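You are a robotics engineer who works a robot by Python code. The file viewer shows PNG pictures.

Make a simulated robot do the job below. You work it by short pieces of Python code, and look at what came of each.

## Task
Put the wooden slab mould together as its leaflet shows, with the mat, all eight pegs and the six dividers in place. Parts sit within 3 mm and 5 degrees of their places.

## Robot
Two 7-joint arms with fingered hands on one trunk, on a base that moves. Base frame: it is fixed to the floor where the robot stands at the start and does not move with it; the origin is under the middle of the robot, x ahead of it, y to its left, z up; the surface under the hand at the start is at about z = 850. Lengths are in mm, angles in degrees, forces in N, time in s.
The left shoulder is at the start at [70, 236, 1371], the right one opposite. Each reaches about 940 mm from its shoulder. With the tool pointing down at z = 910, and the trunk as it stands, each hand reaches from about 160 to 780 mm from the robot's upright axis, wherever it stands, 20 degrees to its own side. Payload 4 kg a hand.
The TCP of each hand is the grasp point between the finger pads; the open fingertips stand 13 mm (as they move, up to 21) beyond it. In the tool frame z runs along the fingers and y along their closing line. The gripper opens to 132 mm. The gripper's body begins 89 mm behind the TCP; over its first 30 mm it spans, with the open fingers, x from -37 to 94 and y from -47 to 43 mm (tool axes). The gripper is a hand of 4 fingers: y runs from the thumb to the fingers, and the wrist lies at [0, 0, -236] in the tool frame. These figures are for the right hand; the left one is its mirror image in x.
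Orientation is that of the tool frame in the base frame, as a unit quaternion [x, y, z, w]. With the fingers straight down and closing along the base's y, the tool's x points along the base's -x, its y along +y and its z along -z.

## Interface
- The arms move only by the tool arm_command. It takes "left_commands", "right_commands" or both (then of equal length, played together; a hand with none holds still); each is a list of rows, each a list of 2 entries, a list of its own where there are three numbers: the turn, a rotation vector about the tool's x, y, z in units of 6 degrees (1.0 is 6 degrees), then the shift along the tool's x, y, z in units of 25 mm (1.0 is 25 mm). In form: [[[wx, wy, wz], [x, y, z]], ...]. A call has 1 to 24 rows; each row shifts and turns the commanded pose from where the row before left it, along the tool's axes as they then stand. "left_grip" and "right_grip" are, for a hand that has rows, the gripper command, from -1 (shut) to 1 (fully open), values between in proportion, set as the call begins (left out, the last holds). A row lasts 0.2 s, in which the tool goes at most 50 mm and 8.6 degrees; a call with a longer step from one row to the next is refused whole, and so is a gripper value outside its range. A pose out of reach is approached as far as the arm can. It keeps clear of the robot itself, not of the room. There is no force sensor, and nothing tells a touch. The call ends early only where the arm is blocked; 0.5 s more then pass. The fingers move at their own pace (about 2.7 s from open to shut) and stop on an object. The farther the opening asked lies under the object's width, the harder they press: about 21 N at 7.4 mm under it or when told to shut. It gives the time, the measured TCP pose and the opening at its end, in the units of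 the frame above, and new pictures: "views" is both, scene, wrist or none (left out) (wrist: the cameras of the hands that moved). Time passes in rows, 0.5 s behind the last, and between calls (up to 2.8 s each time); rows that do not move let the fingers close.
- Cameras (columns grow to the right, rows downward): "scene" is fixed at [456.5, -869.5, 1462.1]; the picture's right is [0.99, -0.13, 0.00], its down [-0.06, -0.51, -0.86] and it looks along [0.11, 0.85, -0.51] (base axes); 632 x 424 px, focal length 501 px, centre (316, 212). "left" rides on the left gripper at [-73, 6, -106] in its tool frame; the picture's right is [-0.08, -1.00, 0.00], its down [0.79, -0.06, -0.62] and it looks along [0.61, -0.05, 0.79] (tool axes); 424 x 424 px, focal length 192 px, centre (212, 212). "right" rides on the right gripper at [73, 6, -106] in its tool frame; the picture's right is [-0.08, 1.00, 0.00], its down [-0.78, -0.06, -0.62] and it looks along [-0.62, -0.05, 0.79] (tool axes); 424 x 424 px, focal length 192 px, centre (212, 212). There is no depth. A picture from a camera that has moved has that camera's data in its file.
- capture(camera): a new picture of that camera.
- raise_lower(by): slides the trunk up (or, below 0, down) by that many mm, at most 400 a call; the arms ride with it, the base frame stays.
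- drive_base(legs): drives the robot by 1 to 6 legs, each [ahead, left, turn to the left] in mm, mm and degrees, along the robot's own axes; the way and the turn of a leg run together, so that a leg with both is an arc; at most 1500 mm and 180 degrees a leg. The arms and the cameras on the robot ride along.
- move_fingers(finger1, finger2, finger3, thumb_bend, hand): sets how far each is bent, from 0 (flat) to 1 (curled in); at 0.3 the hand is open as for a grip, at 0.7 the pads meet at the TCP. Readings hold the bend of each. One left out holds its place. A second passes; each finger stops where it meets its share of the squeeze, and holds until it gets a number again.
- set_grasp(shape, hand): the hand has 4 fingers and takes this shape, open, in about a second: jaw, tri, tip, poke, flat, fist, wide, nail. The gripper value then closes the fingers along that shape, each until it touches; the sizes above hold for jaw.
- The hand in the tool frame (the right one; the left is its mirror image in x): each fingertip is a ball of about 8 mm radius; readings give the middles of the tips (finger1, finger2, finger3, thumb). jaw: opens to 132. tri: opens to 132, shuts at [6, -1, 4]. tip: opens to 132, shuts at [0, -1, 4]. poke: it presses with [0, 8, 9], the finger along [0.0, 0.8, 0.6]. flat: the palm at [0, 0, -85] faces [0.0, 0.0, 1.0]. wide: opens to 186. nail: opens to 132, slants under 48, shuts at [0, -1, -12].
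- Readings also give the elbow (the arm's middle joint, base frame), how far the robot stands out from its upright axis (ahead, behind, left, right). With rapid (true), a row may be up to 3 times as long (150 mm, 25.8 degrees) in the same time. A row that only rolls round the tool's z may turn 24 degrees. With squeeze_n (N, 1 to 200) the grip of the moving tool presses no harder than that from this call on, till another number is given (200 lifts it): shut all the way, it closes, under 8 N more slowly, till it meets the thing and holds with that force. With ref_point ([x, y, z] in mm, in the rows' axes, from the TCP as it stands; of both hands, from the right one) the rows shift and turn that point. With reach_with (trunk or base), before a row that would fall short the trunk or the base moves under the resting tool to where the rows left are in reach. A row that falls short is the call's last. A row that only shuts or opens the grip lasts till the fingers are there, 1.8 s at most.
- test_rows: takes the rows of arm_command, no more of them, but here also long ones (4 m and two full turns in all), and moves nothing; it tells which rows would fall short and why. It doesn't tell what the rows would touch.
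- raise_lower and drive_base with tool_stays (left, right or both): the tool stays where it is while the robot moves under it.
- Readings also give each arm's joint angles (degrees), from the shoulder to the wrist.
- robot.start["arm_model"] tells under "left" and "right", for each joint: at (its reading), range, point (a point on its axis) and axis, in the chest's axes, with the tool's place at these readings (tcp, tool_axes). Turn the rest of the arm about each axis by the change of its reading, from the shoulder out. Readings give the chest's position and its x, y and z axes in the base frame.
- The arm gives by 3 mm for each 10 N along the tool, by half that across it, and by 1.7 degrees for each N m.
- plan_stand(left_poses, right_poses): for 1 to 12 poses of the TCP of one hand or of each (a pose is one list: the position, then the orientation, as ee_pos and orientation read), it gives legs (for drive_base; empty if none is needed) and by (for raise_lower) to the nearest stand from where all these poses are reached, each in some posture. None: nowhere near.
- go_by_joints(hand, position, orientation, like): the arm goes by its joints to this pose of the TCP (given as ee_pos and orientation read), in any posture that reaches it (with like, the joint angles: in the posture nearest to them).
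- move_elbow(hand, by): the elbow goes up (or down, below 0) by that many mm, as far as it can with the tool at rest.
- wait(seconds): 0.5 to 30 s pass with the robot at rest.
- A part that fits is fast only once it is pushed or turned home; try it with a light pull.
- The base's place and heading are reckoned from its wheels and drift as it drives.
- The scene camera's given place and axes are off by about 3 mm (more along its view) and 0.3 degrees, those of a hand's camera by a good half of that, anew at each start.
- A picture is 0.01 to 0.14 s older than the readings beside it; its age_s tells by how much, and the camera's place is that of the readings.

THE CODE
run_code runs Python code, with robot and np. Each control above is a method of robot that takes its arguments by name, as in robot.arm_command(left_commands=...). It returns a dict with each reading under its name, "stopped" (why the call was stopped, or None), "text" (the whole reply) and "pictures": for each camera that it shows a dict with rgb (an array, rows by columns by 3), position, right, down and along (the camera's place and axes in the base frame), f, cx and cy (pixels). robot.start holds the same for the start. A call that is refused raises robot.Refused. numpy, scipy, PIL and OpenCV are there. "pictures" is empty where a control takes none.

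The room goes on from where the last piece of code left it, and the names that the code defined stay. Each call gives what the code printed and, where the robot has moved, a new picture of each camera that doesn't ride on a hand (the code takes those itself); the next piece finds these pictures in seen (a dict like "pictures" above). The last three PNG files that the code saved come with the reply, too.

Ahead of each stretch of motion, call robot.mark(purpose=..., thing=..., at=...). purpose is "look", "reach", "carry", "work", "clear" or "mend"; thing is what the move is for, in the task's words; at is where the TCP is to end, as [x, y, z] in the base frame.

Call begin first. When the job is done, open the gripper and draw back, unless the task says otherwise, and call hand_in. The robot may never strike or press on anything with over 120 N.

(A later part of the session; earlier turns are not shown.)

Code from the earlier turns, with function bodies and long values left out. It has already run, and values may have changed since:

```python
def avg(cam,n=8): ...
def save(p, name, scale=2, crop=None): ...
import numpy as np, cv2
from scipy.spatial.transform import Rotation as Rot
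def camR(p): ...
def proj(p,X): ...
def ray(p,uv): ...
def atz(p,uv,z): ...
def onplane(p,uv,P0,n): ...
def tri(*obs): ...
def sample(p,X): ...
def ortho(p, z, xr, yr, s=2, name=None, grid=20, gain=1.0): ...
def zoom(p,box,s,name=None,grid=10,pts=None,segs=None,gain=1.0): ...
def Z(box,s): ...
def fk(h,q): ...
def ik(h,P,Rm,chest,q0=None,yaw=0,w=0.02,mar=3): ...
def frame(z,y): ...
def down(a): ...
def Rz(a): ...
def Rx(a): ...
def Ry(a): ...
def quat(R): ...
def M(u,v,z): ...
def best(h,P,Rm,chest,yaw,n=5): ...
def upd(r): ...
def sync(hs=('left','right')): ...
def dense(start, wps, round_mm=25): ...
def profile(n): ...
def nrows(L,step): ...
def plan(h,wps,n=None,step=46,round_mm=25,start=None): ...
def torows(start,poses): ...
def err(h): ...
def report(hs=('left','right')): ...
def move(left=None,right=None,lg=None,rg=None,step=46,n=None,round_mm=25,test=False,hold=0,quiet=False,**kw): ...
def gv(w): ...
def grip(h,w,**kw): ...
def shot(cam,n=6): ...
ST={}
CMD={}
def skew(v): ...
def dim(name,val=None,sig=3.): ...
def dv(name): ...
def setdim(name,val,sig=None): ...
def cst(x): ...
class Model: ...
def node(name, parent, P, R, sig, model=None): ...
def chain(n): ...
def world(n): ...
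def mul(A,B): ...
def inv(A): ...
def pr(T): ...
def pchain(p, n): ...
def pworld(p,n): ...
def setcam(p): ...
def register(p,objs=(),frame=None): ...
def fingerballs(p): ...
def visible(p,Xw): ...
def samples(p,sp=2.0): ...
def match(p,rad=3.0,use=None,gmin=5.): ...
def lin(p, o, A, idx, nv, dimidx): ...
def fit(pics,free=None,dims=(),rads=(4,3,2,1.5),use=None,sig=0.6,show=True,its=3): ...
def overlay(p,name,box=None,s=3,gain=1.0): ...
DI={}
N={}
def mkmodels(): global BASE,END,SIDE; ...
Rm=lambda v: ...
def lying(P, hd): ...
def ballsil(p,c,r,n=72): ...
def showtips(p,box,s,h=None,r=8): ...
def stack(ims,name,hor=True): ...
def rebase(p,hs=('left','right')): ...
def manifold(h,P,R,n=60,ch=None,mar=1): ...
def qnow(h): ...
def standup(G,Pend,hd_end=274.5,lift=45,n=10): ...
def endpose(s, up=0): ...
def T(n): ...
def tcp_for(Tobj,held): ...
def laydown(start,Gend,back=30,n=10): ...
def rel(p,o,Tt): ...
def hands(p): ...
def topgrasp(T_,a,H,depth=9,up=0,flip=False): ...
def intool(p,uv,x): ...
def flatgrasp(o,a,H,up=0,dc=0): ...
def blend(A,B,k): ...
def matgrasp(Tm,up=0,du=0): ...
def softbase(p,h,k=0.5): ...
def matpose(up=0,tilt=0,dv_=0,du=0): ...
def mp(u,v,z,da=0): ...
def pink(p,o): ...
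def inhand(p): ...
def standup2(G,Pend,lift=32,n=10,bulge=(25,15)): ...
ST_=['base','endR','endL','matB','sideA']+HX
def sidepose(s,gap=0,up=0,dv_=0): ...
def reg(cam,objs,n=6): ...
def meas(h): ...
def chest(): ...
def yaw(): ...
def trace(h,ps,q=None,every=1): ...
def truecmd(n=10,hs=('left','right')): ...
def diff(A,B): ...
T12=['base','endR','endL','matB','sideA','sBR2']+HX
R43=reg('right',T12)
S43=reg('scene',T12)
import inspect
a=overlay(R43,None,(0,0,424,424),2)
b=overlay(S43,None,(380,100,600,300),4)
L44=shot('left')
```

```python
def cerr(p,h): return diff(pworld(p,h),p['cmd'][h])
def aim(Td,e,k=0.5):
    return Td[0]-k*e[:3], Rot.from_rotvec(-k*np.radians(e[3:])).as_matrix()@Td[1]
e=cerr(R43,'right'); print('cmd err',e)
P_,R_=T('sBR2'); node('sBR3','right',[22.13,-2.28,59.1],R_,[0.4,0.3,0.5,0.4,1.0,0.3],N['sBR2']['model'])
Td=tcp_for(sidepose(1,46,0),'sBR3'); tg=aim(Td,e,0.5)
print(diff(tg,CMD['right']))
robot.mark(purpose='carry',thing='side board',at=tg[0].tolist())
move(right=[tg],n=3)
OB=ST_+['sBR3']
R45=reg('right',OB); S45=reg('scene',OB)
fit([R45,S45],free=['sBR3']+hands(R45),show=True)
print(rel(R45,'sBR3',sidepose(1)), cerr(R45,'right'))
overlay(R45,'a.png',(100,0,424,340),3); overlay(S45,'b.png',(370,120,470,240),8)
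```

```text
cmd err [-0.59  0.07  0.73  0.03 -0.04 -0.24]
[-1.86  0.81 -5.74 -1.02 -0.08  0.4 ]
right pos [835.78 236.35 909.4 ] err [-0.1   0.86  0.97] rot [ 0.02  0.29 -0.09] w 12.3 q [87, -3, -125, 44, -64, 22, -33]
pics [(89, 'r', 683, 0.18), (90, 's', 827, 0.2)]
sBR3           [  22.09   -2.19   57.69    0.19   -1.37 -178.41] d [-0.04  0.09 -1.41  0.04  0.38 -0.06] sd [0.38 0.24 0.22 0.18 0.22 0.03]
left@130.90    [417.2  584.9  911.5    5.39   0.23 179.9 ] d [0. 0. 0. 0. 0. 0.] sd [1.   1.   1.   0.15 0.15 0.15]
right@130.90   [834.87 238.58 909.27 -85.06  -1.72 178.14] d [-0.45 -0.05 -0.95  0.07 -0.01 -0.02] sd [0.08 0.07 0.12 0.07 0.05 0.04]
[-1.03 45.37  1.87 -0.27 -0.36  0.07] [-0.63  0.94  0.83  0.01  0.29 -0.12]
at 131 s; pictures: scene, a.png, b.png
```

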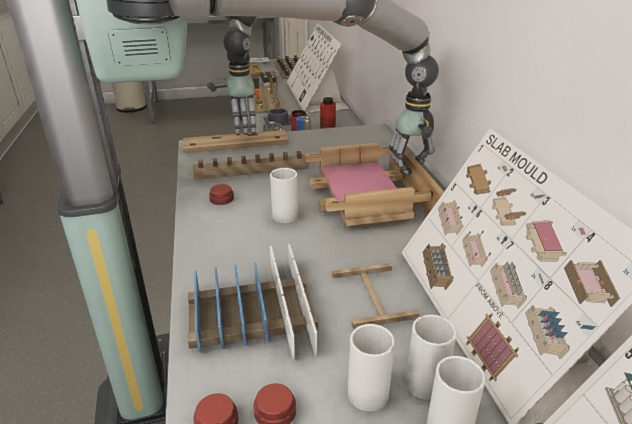

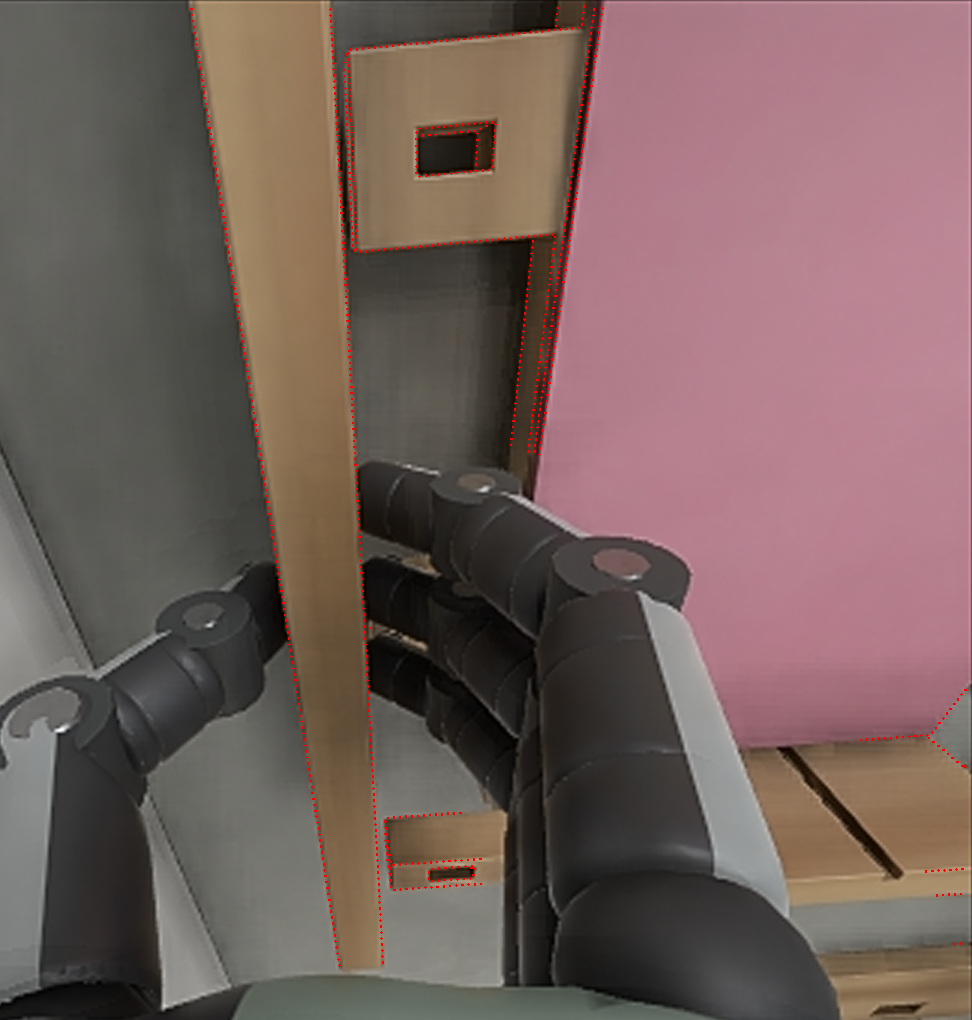

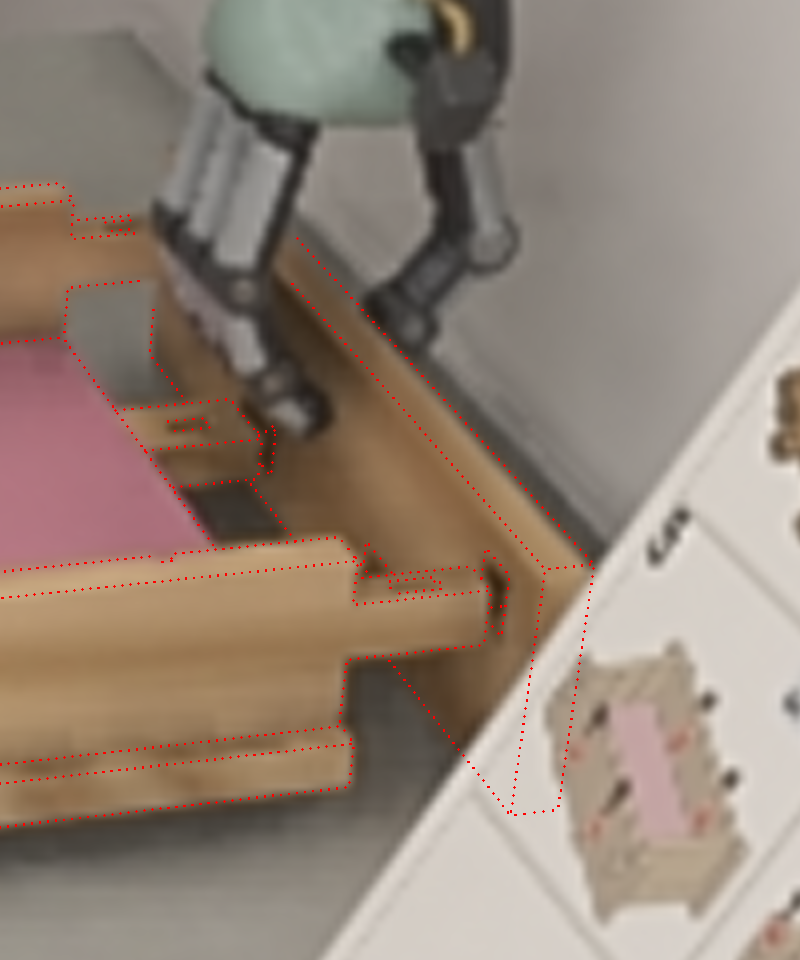

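```python
def edgerow(p,c0,c1,r0,r1):
    a=p['rgb'][r0:r1,c0:c1].mean(1); print(np.round(a).astype(int).tolist())
edgerow(R45,216,225,318,328); edgerow(R43,216,225,318,328)
def endrow(p,Th):
    X=mul(pworld(p,'right'),Th); return proj(p,X[0]+X[1]@[-dv('Ls')/2,0,dv('Hs')])
def rotabout(Th,ang,c=np.array([0,0,5.])):
    Rr=Ry(ang); return c+Rr@(Th[0]-c),Rr@Th[1]
for ang in (0,-0.3,-0.5,-0.7,-1,-1.5):
    Th=rotabout(T('sBR'),ang); D=mul(inv(sidepose(1)),mul(pworld(R45,'right'),Th))
    print(ang,endrow(R45,Th),D[0],np.degrees(Rot.from_matrix(D[1]).as_rotvec()))
print(endrow(R45,T('sBR3')))
zoom(R45,(195,305,245,335),16,'a.png',grid=5)
```

```text
[[143, 116, 86], [142, 116, 86], [143, 116, 86], [142, 116, 88], [135, 115, 91], [145, 134, 118], [148, 144, 133], [93, 92, 80], [91, 92, 79], [93, 96, 83]]
[[143, 116, 86], [143, 117, 87], [143, 117, 86], [143, 116, 86], [143, 118, 90], [138, 120, 98], [127, 118, 103], [93, 90, 78], [90, 90, 78], [89, 92, 80]]
0 [221.01 321.33] [-0.93 45.47  0.5 ] [-0.29 -0.99  0.29]
-0.3 [221.03 322.  ] [-1.21 45.46  0.37] [-0.29 -0.69  0.28]
-0.5 [221.05 322.45] [-1.4  45.46  0.29] [-0.29 -0.49  0.27]
-0.7 [221.06 322.9 ] [-1.58 45.46  0.21] [-0.29 -0.29  0.27]
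-1 [221.08 323.57] [-1.86 45.45  0.09] [-0.29  0.01  0.26]
-1.5 [221.11 324.7 ] [-2.33 45.44 -0.11] [-0.29  0.51  0.24]
[220.74 324.26]
at 131 s; pictures: a.png
```

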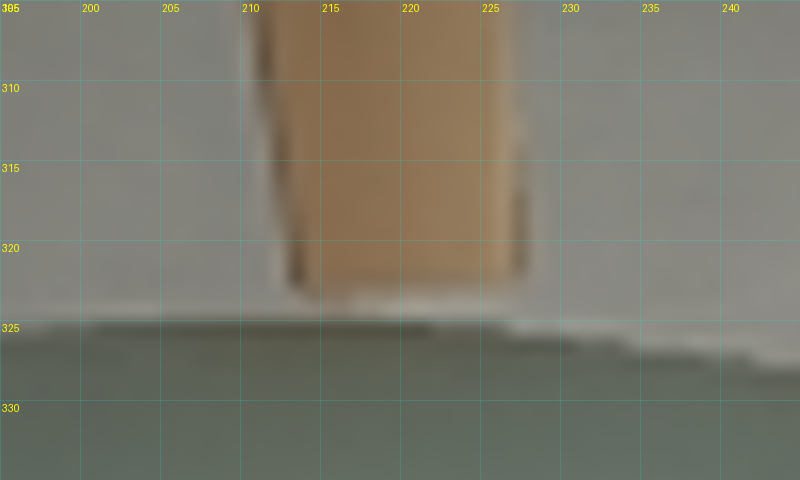

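```python
Th=rotabout(T('sBR'),-0.92); P_,R_=T('sBR3')
# take yaw/roll from the last fit, place and pitch from the table contact
Tw=mul(sidepose(1),(np.array([-1.65,45.4,0.1]),Rot.from_rotvec(np.radians([-0.27,0,0.07])).as_matrix()))
Th=mul(inv(pworld(R45,'right')),Tw); print(pr(Th),endrow(R45,Th))
node('sBR4','right',Th[0],Th[1],[0.2,0.3,0.05,0.4,0.05,0.3],N['sBR2']['model'])
e=cerr(R45,'right')
Td=tcp_for(sidepose(1,42,-0.3),'sBR4'); tg=aim(Td,e,0.8)
print(diff(tg,CMD['right']))
move(right=[tg],n=2)
OB=ST_+['sBR4']
R46=reg('right',OB); S46=reg('scene',OB)
fit([R46,S46],free=['sBR4']+hands(R46),show=True)
print(rel(R46,'sBR4',sidepose(1)), cerr(R46,'right'),endrow(R46,T('sBR4'))); edgerow(R46,216,225,318,328)
overlay(R46,'a.png',(100,0,424,340),3); overlay(S46,'b.png',(370,120,470,240),8)
```

```text
[  21.42   -2.28   59.43    0.18   -1.72 -178.41] [220.65 323.49]
[-3.63 -1.74 -0.24  0.02 -0.21 -0.09]
right pos [831.77 233.06 909.3 ] err [-0.48 -0.69  1.1 ] rot [ 0.02  0.01 -0.07] w 12.3 q [87, -1, -124, 47, -64, 20, -32]
pics [(91, 'r', 628, 0.24), (92, 's', 818, 0.19)]
sBR4           [  21.44   -2.4    59.4     0.     -1.71 -178.38] d [ 0.02 -0.12 -0.04  0.04  0.01 -0.17] sd [0.2  0.25 0.05 0.18 0.05 0.03]
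left@132.10    [417.3  584.8  911.5    5.39   0.23 179.9 ] d [0. 0. 0. 0. 0. 0.] sd [1.   1.   1.   0.15 0.15 0.15]
right@132.10   [831.48 236.42 909.2  -85.09  -1.78 178.63] d [ 0.16  0.9  -0.26 -0.01  0.02  0.01] sd [0.07 0.06 0.12 0.06 0.05 0.03]
[ 0.3  42.46  0.1   0.25 -0.07  0.23] [-0.4   0.53  1.   -0.03  0.01 -0.05] [221.04 323.49]
[[142, 116, 86], [142, 116, 86], [142, 116, 86], [141, 116, 87], [138, 116, 90], [138, 123, 104], [139, 133, 120], [94, 92, 80], [92, 92, 79], [93, 95, 83]]
at 132 s; pictures: scene, a.png, b.png
```

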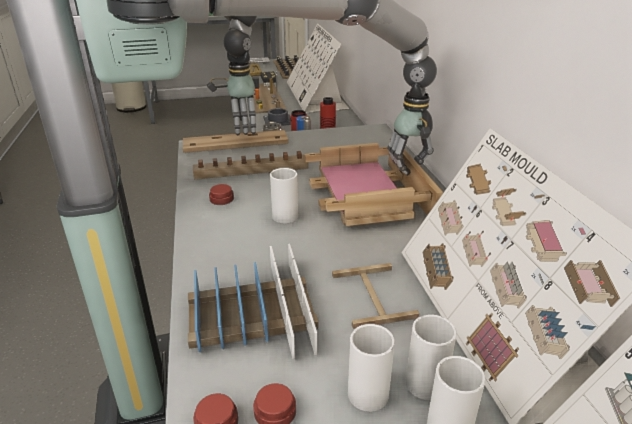

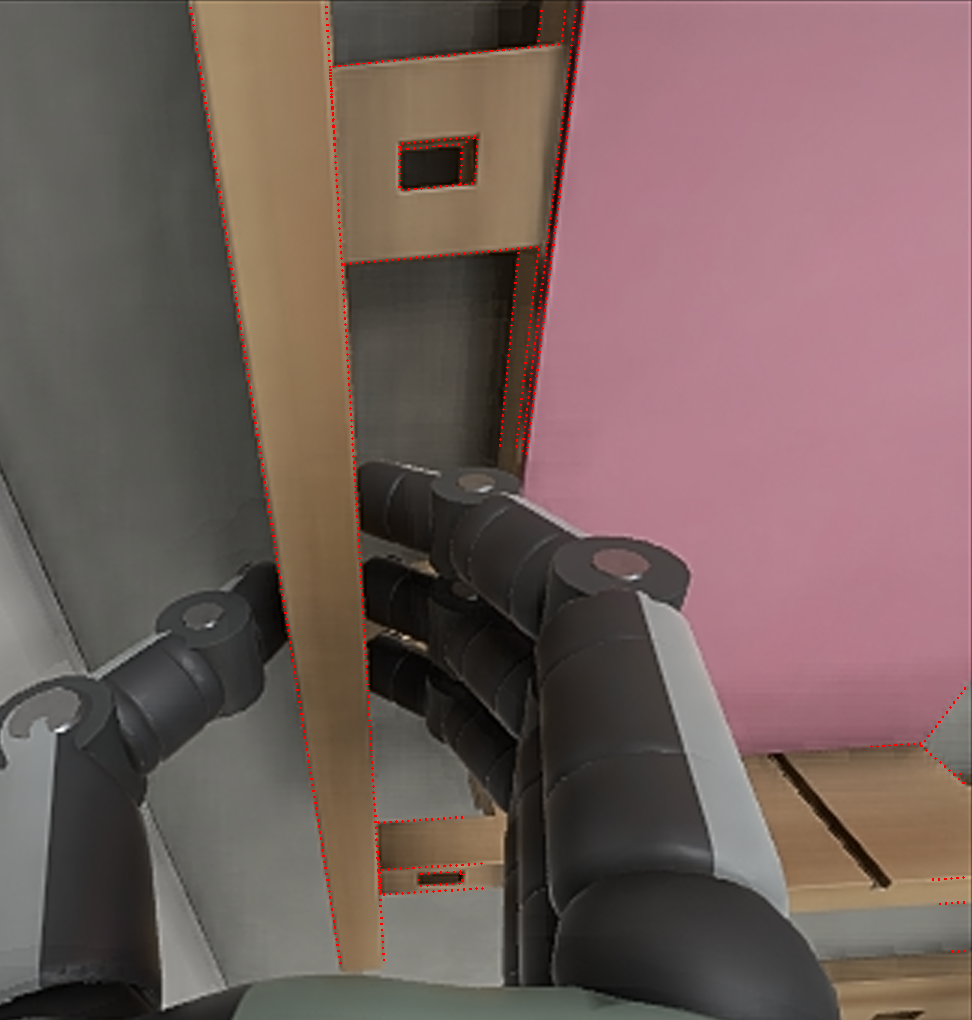

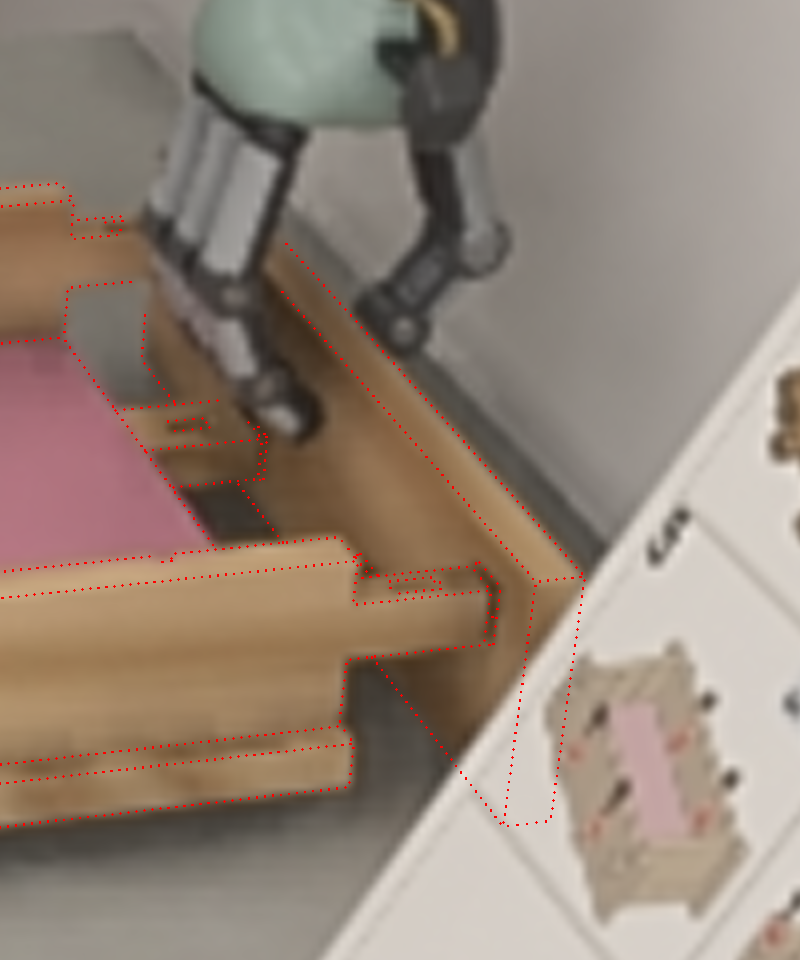

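```python
Ub=world('base')[1][:,0]; Vb=world('base')[1][:,1]; Zb=np.array([0,0,1.])
def shift(T_,u=0,v=0,z=0): 
    B=world('base')[1]; return T_[0]+B[:,0]*u+B[:,1]*v+Zb*z,T_[1]
tg=shift(CMD['right'],u=-8,v=0.15,z=0.2)
robot.mark(purpose='work',thing='side board',at=shift(CMD['right'],u=-43)[0].tolist())
move(right=[tg],n=3)
R47=reg('right',OB); S47=reg('scene',OB)
fit([R47,S47],free=['sBR4']+hands(R47),show=True)
print(rel(R47,'sBR4',sidepose(1)), cerr(R47,'right'),endrow(R47,T('sBR4'))); edgerow(R47,216,225,318,328)
overlay(R47,'a.png',(100,0,424,340),3); overlay(S47,'b.png',(300,120,470,240),6)
```

```text
right pos [823.57 233.07 909.  ] err [-0.69 -0.19  0.6 ] rot [-0.06 -0.07  0.01] w 12.4 q [88, 0, -123, 52, -64, 18, -30]
pics [(93, 'r', 575, 0.28), (94, 's', 806, 0.19)]
sBR4           [  21.45   -2.22   59.4    -0.01   -1.72 -178.  ] d [ 0.02  0.06 -0.03  0.41  0.01 -0.17] sd [0.2  0.26 0.05 0.19 0.05 0.03]
left@133.10    [417.3  584.7  911.5    5.39   0.23 179.9 ] d [0. 0. 0. 0. 0. 0.] sd [1.   1.   1.   0.15 0.15 0.15]
right@133.10   [822.4  235.64 909.22 -85.1   -1.82 178.76] d [-0.57  0.95 -0.1  -0.01 -0.02 -0.05] sd [0.08 0.07 0.14 0.07 0.05 0.03]
[ 0.4  33.3   0.14  0.77 -0.1   0.23] [-1.49  0.25  0.82 -0.06 -0.13 -0.05] [221.76 323.45]
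[[143, 116, 87], [143, 116, 87], [142, 116, 86], [142, 116, 87], [140, 117, 90], [137, 120, 100], [137, 129, 115], [92, 90, 77], [91, 91, 78], [92, 94, 81]]
at 133 s; pictures: scene, a.png, b.png
```

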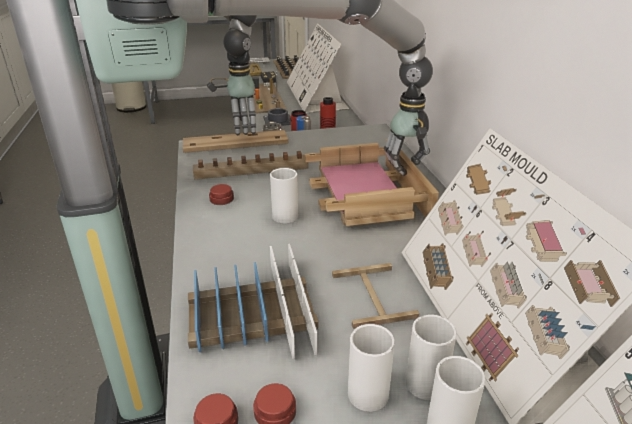

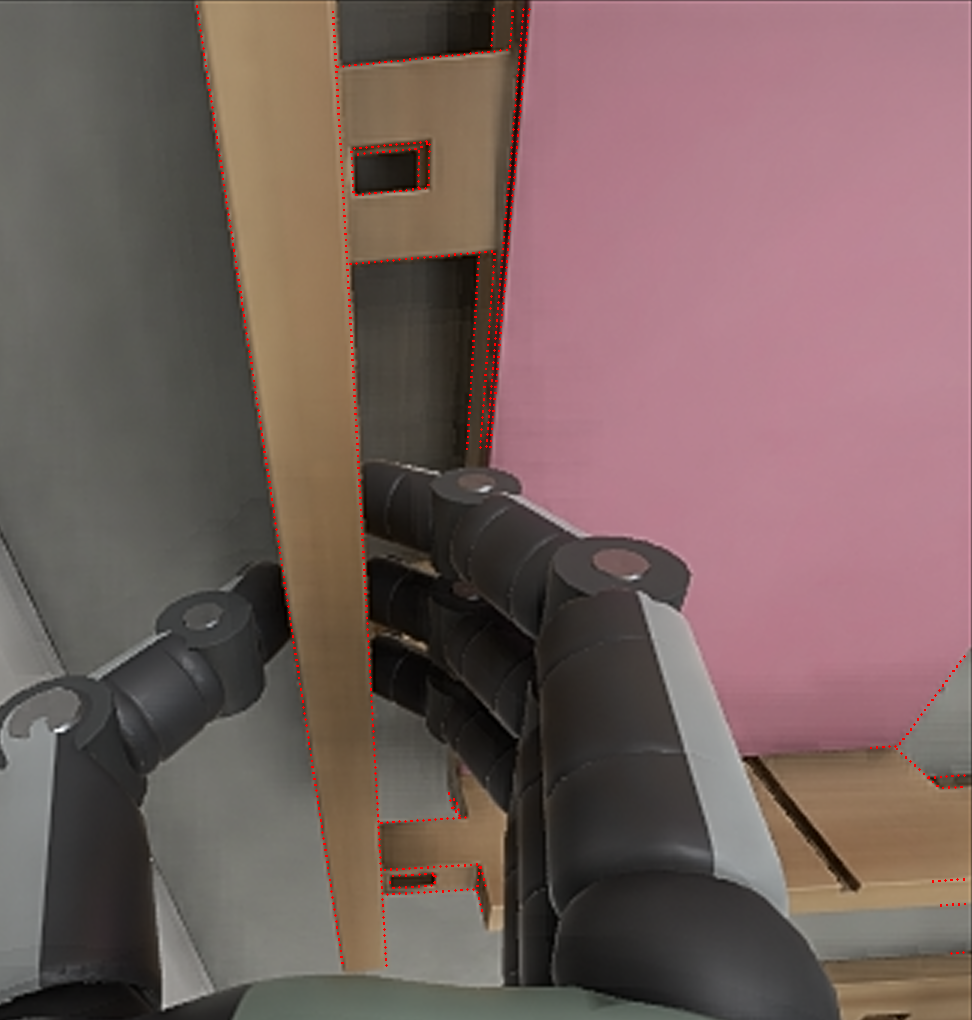

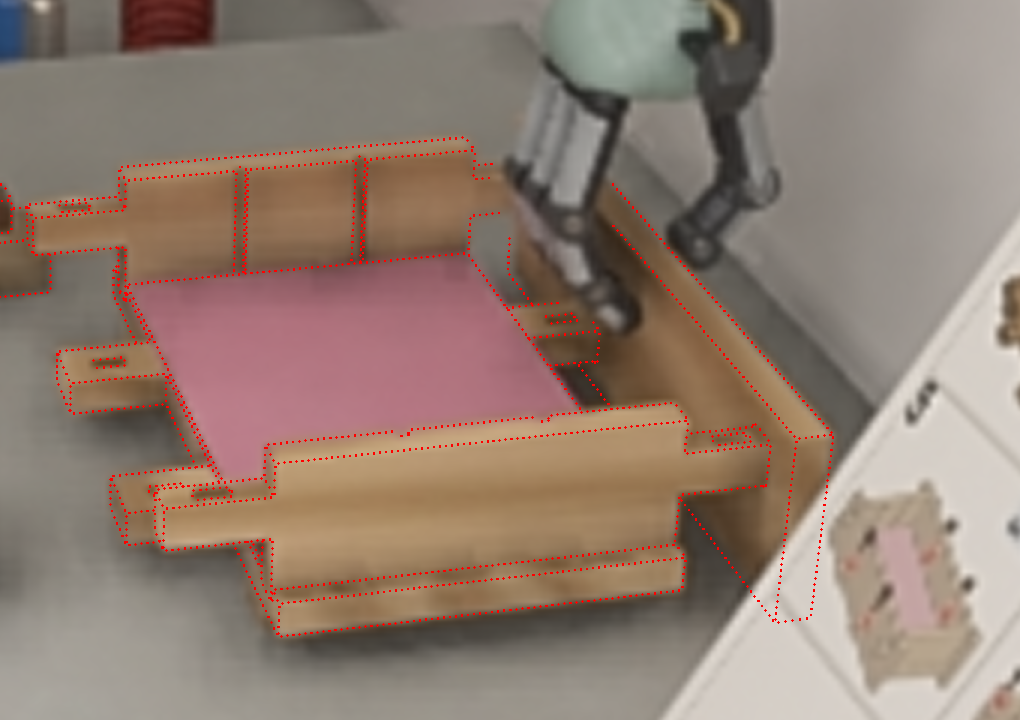

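```python
e=cerr(R47,'right')
Td=tcp_for(sidepose(1,1.5,0.3,-0.2),'sBR4'); tg=aim(Td,e,0.8)
print(diff(tg,CMD['right']))
move(right=[tg],n=6)
R48=reg('right',OB); S48=reg('scene',OB)
fit([R48,S48],free=['sBR4']+hands(R48),show=True)
print(rel(R48,'sBR4',sidepose(1)), cerr(R48,'right'),endrow(R48,T('sBR4'))); edgerow(R48,216,225,318,328)
overlay(R48,'a.png',(100,0,424,340),3); overlay(S48,'b.png',(300,120,470,240),6)
```

```text
[-31.14  -2.29   0.38   0.03   0.75  -0.24]
right pos [792.47 230.64 909.3 ] err [-0.66 -0.33  0.53] rot [-0.04  0.08  0.23] w 12.5 q [89, 4, -122, 62, -63, 14, -25]
pics [(95, 'r', 559, 0.21), (96, 's', 775, 0.19)]
sBR4           [  21.49   -2.23   59.41   -0.22   -1.72 -177.88] d [ 0.07  0.04 -0.03  0.54  0.01 -0.38] sd [0.2  0.25 0.05 0.18 0.05 0.03]
left@134.60    [417.3  584.8  911.6    5.5    0.23 179.9 ] d [0. 0. 0. 0. 0. 0.] sd [1.   1.   1.   0.15 0.15 0.15]
right@134.60   [793.03 234.02 909.05 -85.14  -1.68 177.92] d [ 1.05  1.2  -0.42  0.05 -0.04 -0.09] sd [0.07 0.07 0.09 0.05 0.04 0.03]
[-0.46  3.03 -0.1   0.04  0.04  0.38] [ 0.27  0.98  0.28 -0.02 -0.03  0.12] [222.49 323.38]
[[143, 117, 88], [143, 117, 87], [144, 117, 88], [143, 117, 89], [139, 117, 92], [142, 127, 109], [144, 137, 124], [94, 91, 78], [92, 91, 77], [93, 94, 81]]
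at 135 s; pictures: scene, a.png, b.png
```

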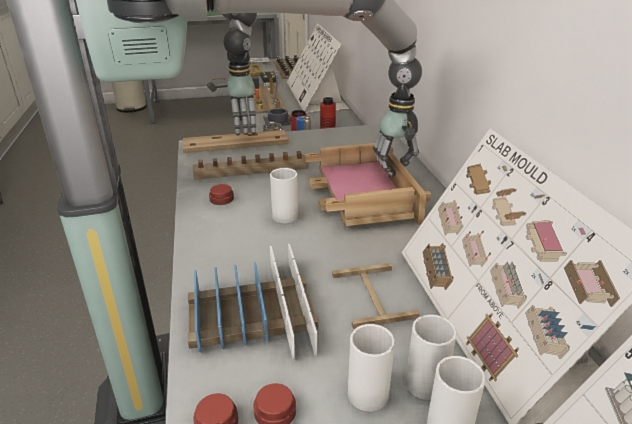

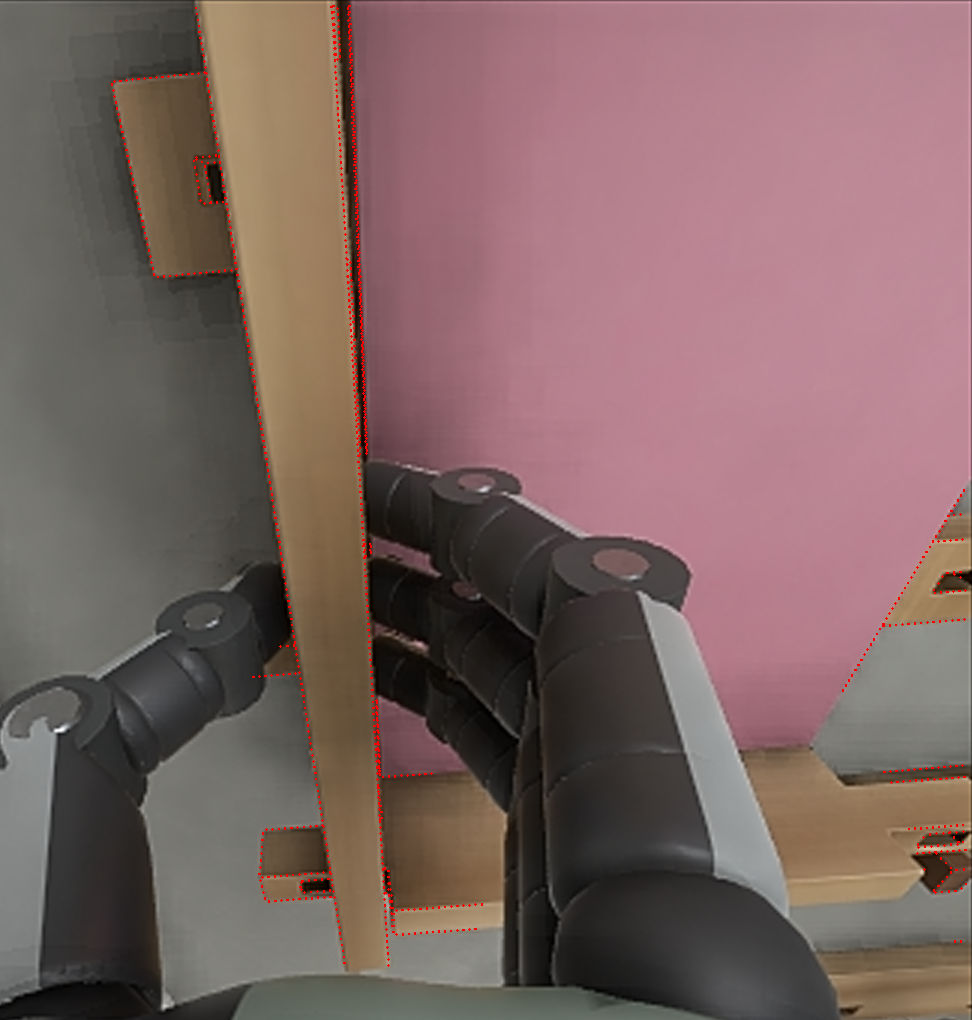

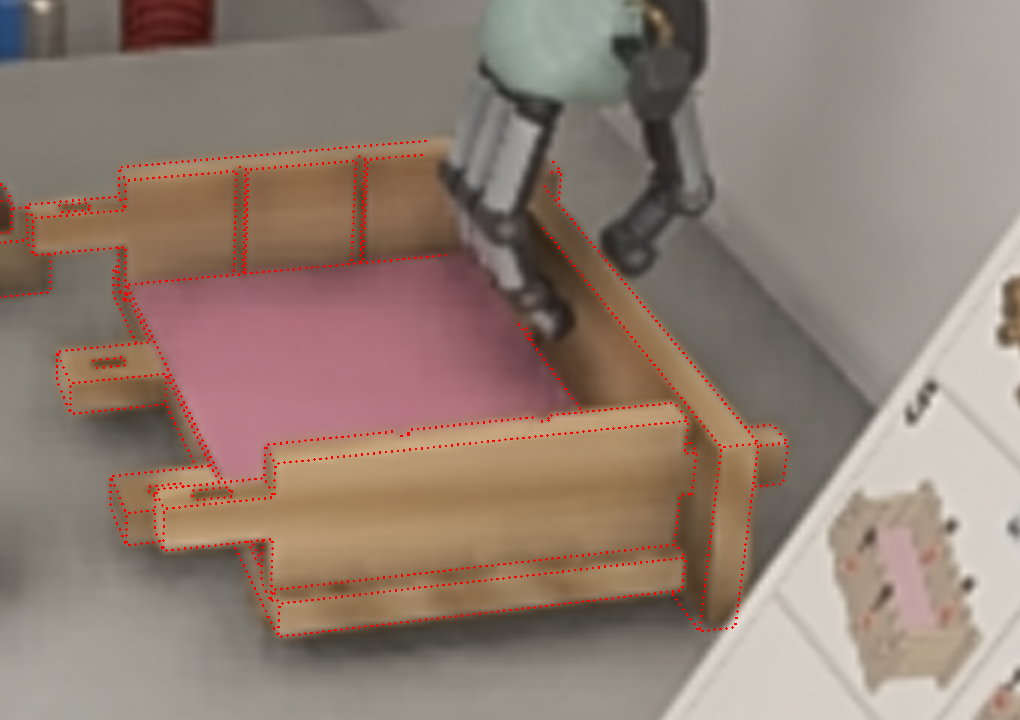

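```python
e=cerr(R48,'right')
Td=tcp_for(sidepose(1,-0.8,0.0,0.1),'sBR4'); tg=aim(Td,e,0.8)
print(diff(tg,CMD['right']))
move(right=[tg],n=2,hold=1)
R49=reg('right',OB); S49=reg('scene',OB)
for k in ['base']: N[k]['P0']=N[k]['P'].copy(); N[k]['R0']=N[k]['R'].copy()
fit([R49,S49],free=['sBR4']+hands(R49),show=True)
print(rel(R49,'sBR4',sidepose(1)), cerr(R49,'right'),endrow(R49,T('sBR4')))
overlay(R49,'a.png',(100,0,424,340),3); overlay(S49,'b.png',(300,120,470,240),6)
```

```text
[-3.54 -0.4   0.14 -0.05  0.03 -0.36]
right pos [790.47 230.84 908.9 ] err [ 0.89  0.27 -0.01] rot [ 0.01 -0.13 -0.05] w 12.5 q [89, 4, -121, 63, -64, 14, -24]
pics [(97, 'r', 647, 0.28), (98, 's', 764, 0.18)]
sBR4           [  21.49   -2.27   59.39   -0.39   -1.71 -177.94] d [ 0.06  0.01 -0.04  0.47  0.01 -0.55] sd [0.19 0.25 0.05 0.18 0.05 0.03]
left@135.40    [417.4  584.6  911.6    5.39   0.23 179.9 ] d [0. 0. 0. 0. 0. 0.] sd [1.   1.   1.   0.15 0.15 0.15]
right@135.40   [789.54 233.82 908.99 -85.63  -1.68 177.96] d [-0.32  1.19 -0.31  0.03  0.06  0.  ] sd [0.07 0.06 0.09 0.05 0.04 0.03]
[-0.55 -0.59 -0.15  0.    0.04  0.05] [ 0.33  1.2   0.09  0.03 -0.09 -0.01] [222.8  323.37]
at 135 s; pictures: scene, a.png, b.png
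```

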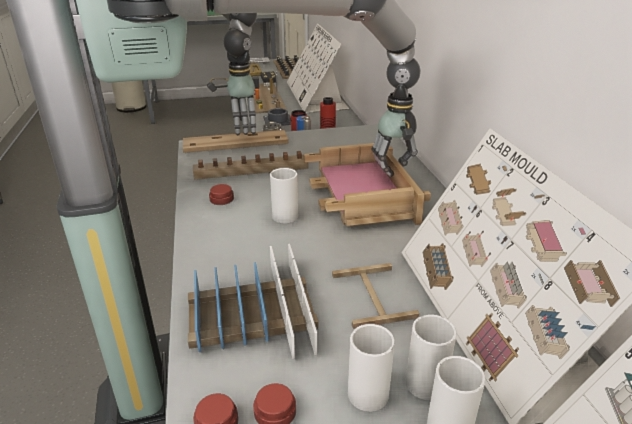

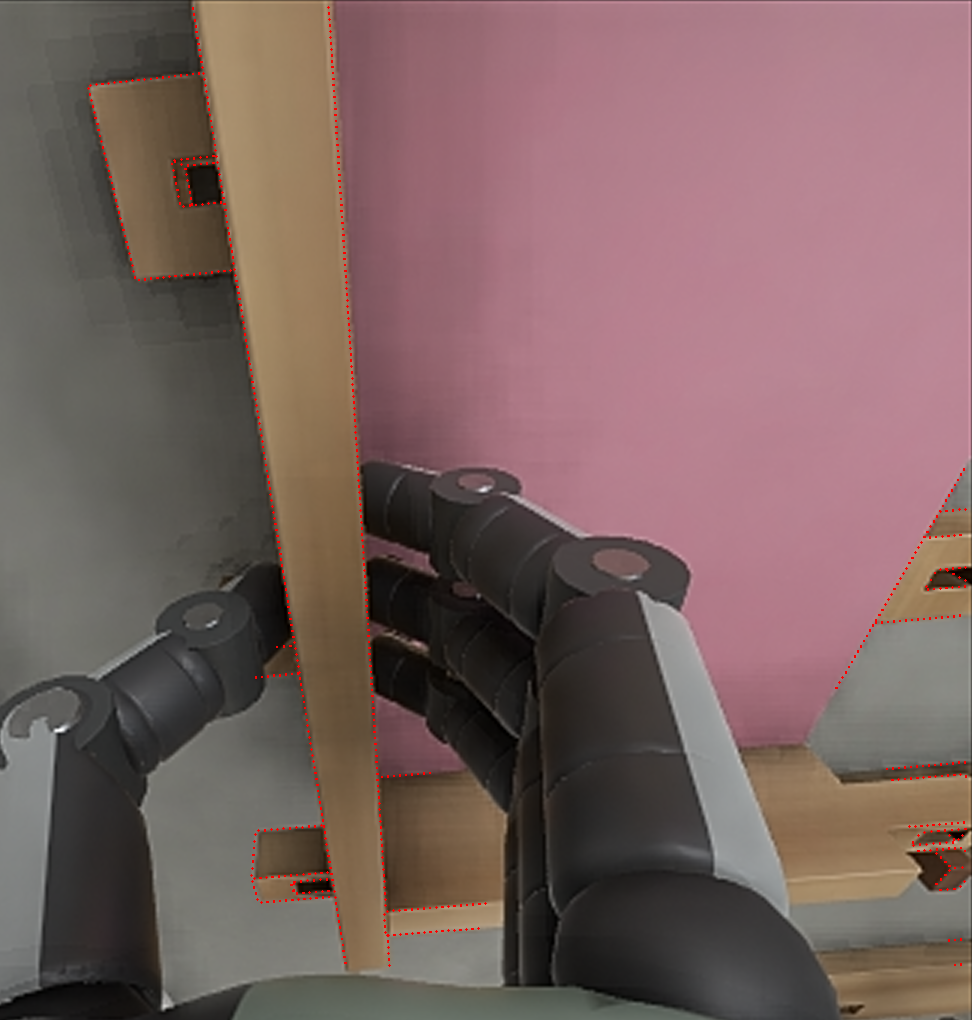

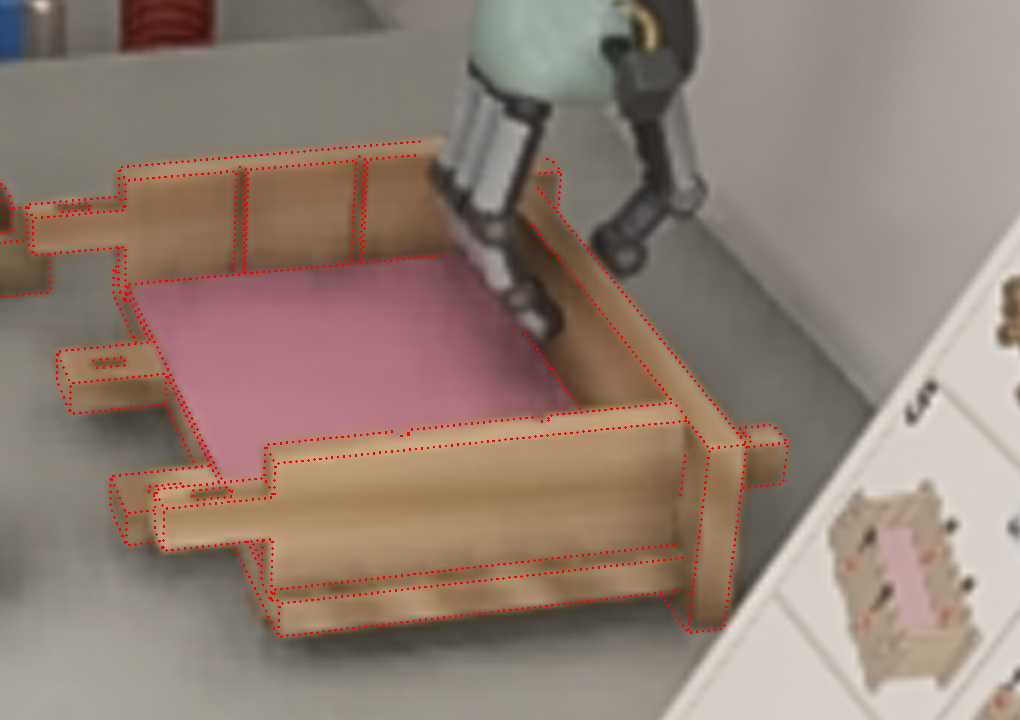

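```python
import copy
def snap(ks): return {k:(N[k]['P'].copy(),N[k]['R'].copy()) for k in ks}
def restore(s):
    for k,(P,R) in s.items(): N[k]['P']=P.copy(); N[k]['R']=R.copy()
def probe(pics,free,**kw):
    ks=free+[k for p in pics for k in hands(p)]; s=snap(ks)
    fit(pics,free=ks,show=False,**kw)
    out={k:diff(T(k),s[k]) for k in free}; restore(s)
    for p in pics: setcam(p)
    return out
for nm,ps in (('47',[R47,S47]),('48',[R48,S48]),('49',[R49,S49])):
    print(nm,probe([ps[1]],['base'],use=['base','endR','endL','matB']))
    print('  ',probe(ps,['base','endR','endL','matB'],use=['base','endR','endL','matB']))
```

```text
47 {'base': array([ 0.39,  0.25, -0.  , -0.  ,  0.  , -0.  ])}
   {'base': array([ 0.53,  0.04,  0.  , -0.  ,  0.  , -0.06]), 'endR': array([ 0.09,  0.07,  0.02,  0.01, -0.01,  0.04]), 'endL': array([-0.23,  0.18, -0.01, -0.24,  0.07,  0.16]), 'matB': array([-0.25, -0.04, -0.14,  0.05,  0.05,  0.15])}
48 {'base': array([ 0.03,  0.19, -0.  , -0.  , -0.  , -0.03])}
   {'base': array([-0.55, -0.11,  0.  , -0.  ,  0.  ,  0.01]), 'endR': array([ 0.28,  0.02,  0.02,  0.02, -0.01,  0.  ]), 'endL': array([-0.2 ,  0.12, -0.06, -0.21,  0.08,  0.07]), 'matB': array([-0.27, -0.04, -0.08,  0.06,  0.05, -0.02])}
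49 {'base': array([-0.48,  0.12, -0.  , -0.  ,  0.  , -0.05])}
   {'base': array([ 0.04, -0.08,  0.  , -0.  , -0.  , -0.09]), 'endR': array([-0.23,  0.06, -0.01,  0.02, -0.01,  0.11]), 'endL': array([-1.09,  0.28, -0.06, -0.22,  0.1 ,  0.23]), 'matB': array([-0.26,  0.26, -0.24,  0.05,  0.04,  0.11])}
at 135 s; pictures: none, as the robot has not moved
```

```python
fit([R49,S49],free=['base','endR','endL','matB','sBR4']+hands(R49),show='obj')
Tb=mul(inv(world('base')),pworld(R49,'sBR4'))
node('sideB','base',Tb[0],Tb[1],[0.6,0.8,0.1,0.1,0.5,0.3],N['sBR4']['model'])
print(pr(Tb))
P,R=CMD['right']
robot.mark(purpose='clear',thing='side board',at=(P+[0,0,70]).tolist())
grip('right',42)
R50=reg('right',ST_+['sideB']); S50=reg('scene',ST_+['sideB'])
L50=reg('left',ST_+['sideB'])
fit([R50,S50,L50],free=['sideB','sideA']+hands(R50),show=True)
print(cerr(L50,'left'))
overlay(R50,'a.png',(100,0,424,340),3); overlay(L50,'b.png',(0,0,424,340),2)
```

```text
pics [(97, 'r', 655, 0.27), (98, 's', 762, 0.18)]
base           [706.93 201.17   0.     4.48   0.    -0.  ] d [ 0.27 -0.15  0.   -0.    0.   -0.05] sd [0.22 0.25 0.   0.   0.   0.08]
endR           [  -0.71 -127.94   20.96    0.01    0.      0.  ] d [-0.71  0.06 -0.04  0.    0.    0.01] sd [0.68 0.6  0.27 0.15 0.1  0.34]
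endL           [  -1.09  128.28   20.96 -180.     -0.04   -0.04] d [-1.09  0.28 -0.04  0.04  0.04  0.  ] sd [0.22 0.35 0.2  0.14 0.08 0.17]
matB           [-1.12  0.25 26.25 -0.07 -0.   -0.  ] d [-1.12  0.25 -0.02 -0.   -0.   -0.07] sd [0.41 0.58 0.25 0.1  0.1  0.27]
sBR4           [  21.48   -2.26   59.4    -0.37   -1.71 -177.95] d [ 0.05  0.02 -0.04  0.47  0.01 -0.53] sd [0.2  0.25 0.05 0.19 0.05 0.03]
[ 85.34   0.6    0.03 -89.92   0.07   0.04]
right pos [789.67 230.94 907.6 ] err [ 0.09  0.37 -1.31] rot [-0.   0.2  0.1] w 43.7 q [89, 4, -121, 63, -64, 14, -24]
  tips [[23.0, 27.5, 5.4], [0.3, 27.9, 4.6], [-23.2, 27.9, 5.5], [0.1, -31.9, 3.5]]
pics [(99, 'r', 709, 0.2), (100, 's', 764, 0.18), (101, 'l', 504, 0.11)]
sideB          [ 86.92   0.37   0.07 -90.07   0.1   -0.6 ] d [ 1.58 -0.23  0.04  0.03  0.63 -0.15] sd [0.12 0.52 0.09 0.09 0.1  0.04]
sideA          [387.53 618.48   7.     4.99   0.    90.  ] d [-2.43  3.82 -0.    0.    0.   -0.05] sd [0.4  0.29 0.   0.   0.   0.1 ]
left@136.80    [417.93 584.34 912.32   5.46   0.31 179.94] d [-0.6   0.27  0.62  0.04  0.04 -0.  ] sd [0.4  0.34 0.08 0.07 0.05 0.1 ]
right@136.80   [788.68 233.61 908.52 -85.64  -1.68 177.84] d [ 0.17  0.72  0.63  0.13 -0.03 -0.14] sd [0.05 0.07 0.08 0.06 0.03 0.03]
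[ 0.58  1.95  2.66 -0.09  0.31  0.27]
at 137 s; pictures: scene, a.png, b.png
```

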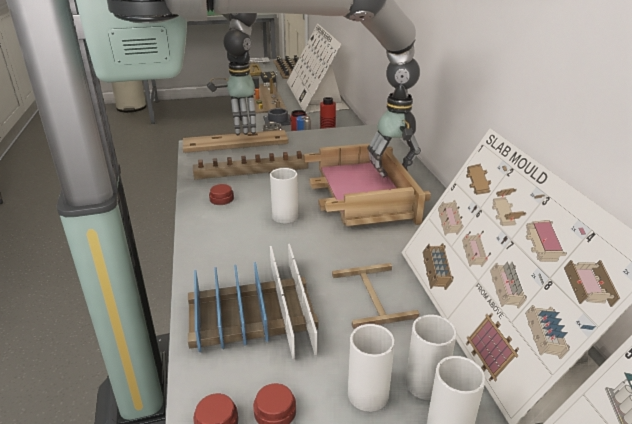

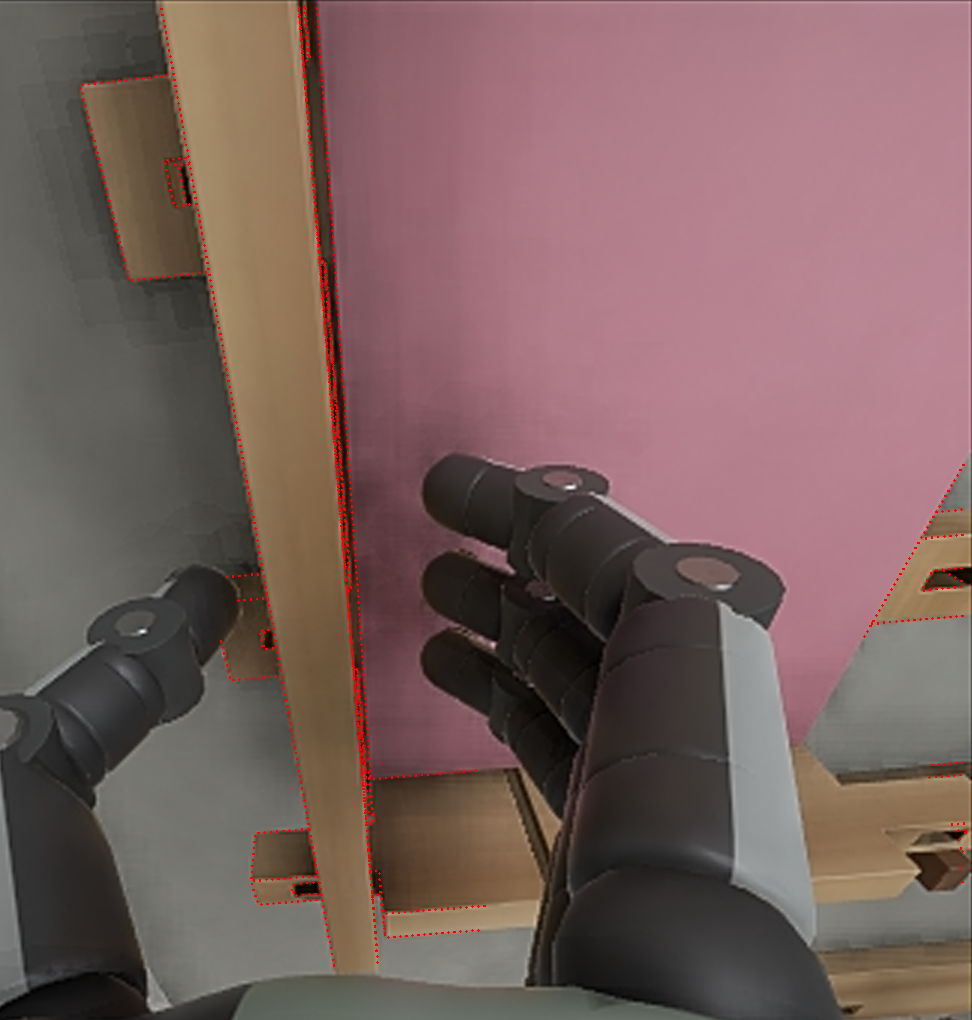

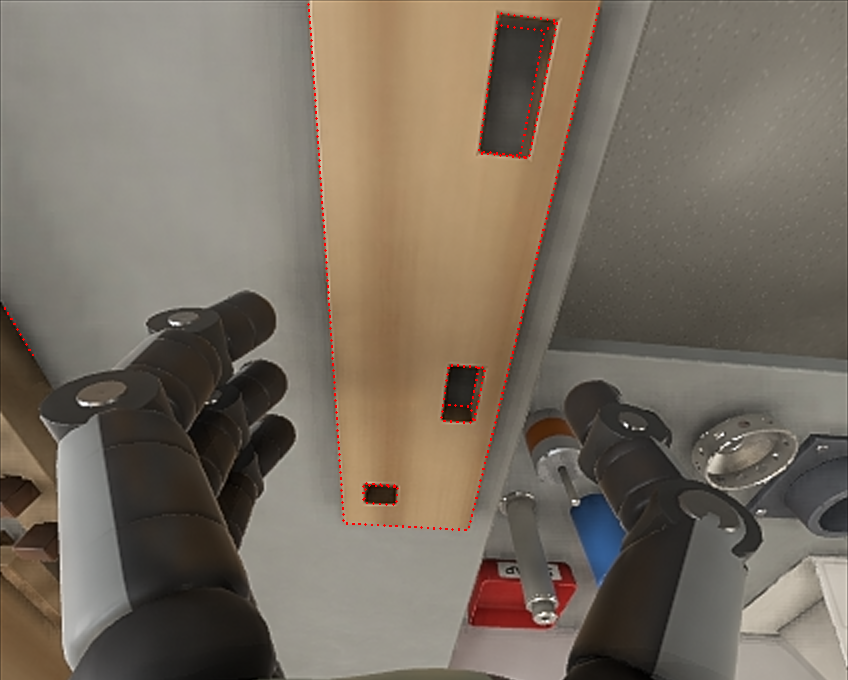

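```python
def inbase(X): P,R=world('base'); return R.T@(np.asarray(X,float)-P)
Th=pworld(R50,'right'); tb=inbase(Th[0]+Th[1]@np.array(ST['right_fingertips'][3])); print(tb)
du=(dv('W')/2+dv('t')+8-1.2)-tb[0]; print(du)
tg=shift(CMD['right'],u=du,v=-8)
robot.mark(purpose='work',thing='side board',at=tg[0].tolist())
move(right=[tg],n=4)
OBS=ST_+['sideB']
R51=reg('right',OBS); S51=reg('scene',OBS)
N['sideB']['P']=N['sideB']['P0'].copy(); N['sideB']['R']=N['sideB']['R0'].copy()
fit([R51,S51],free=['base','sideB','endL','endR']+hands(R51),show=True)
Th=pworld(R51,'right'); print(inbase(Th[0]+Th[1]@np.array(ST['right_fingertips'][3])),ST['right_fingertips'])
overlay(R51,'a.png',(100,0,424,340),3)
```

```text
[115.99  23.51  53.46]
-15.955433616439791
right pos [774.15 221.57 908.9 ] err [-0.15  0.22 -0.01] rot [ 0.01 -0.13 -0.05] w 44.0 q [89, 8, -120, 69, -64, 11, -22]
pics [(102, 'r', 730, 0.12), (103, 's', 756, 0.18)]
base           [706.84 201.42   0.     4.51   0.    -0.  ] d [ 0.19  0.1  -0.   -0.   -0.   -0.02] sd [0.24 0.26 0.   0.   0.   0.07]
sideB          [ 85.37   0.19   0.02 -89.94   0.09   0.46] d [ 0.03 -0.41 -0.01  0.02 -0.43 -0.02] sd [0.39 0.62 0.09 0.09 0.29 0.04]
endL           [  -1.69  127.91   20.96 -179.98   -0.01   -0.04] d [-1.69 -0.09 -0.04  0.04  0.01  0.02] sd [0.15 0.49 0.21 0.14 0.09 0.26]
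endR           [  -0.74 -128.1    20.93   -0.02    0.01    0.01] d [-0.74 -0.1  -0.07  0.01  0.01 -0.02] sd [0.77 0.61 0.27 0.15 0.1  0.34]
left@138.40    [417.5  584.8  911.5    5.5    0.23 179.9 ] d [0. 0. 0. 0. 0. 0.] sd [1.   1.   1.   0.15 0.15 0.15]
right@138.40   [774.35 224.29 909.77 -85.63  -1.73 177.97] d [ 0.1   0.01  0.77 -0.02  0.04  0.01] sd [0.25 0.31 0.1  0.06 0.04 0.07]
[101.04  15.07  54.79] [[22.6, 29.4, 5.5], [0.1, 28.5, 4.9], [-23.0, 29.4, 4.9], [0.1, -31.9, 3.5]]
at 138 s; pictures: scene, a.png
```

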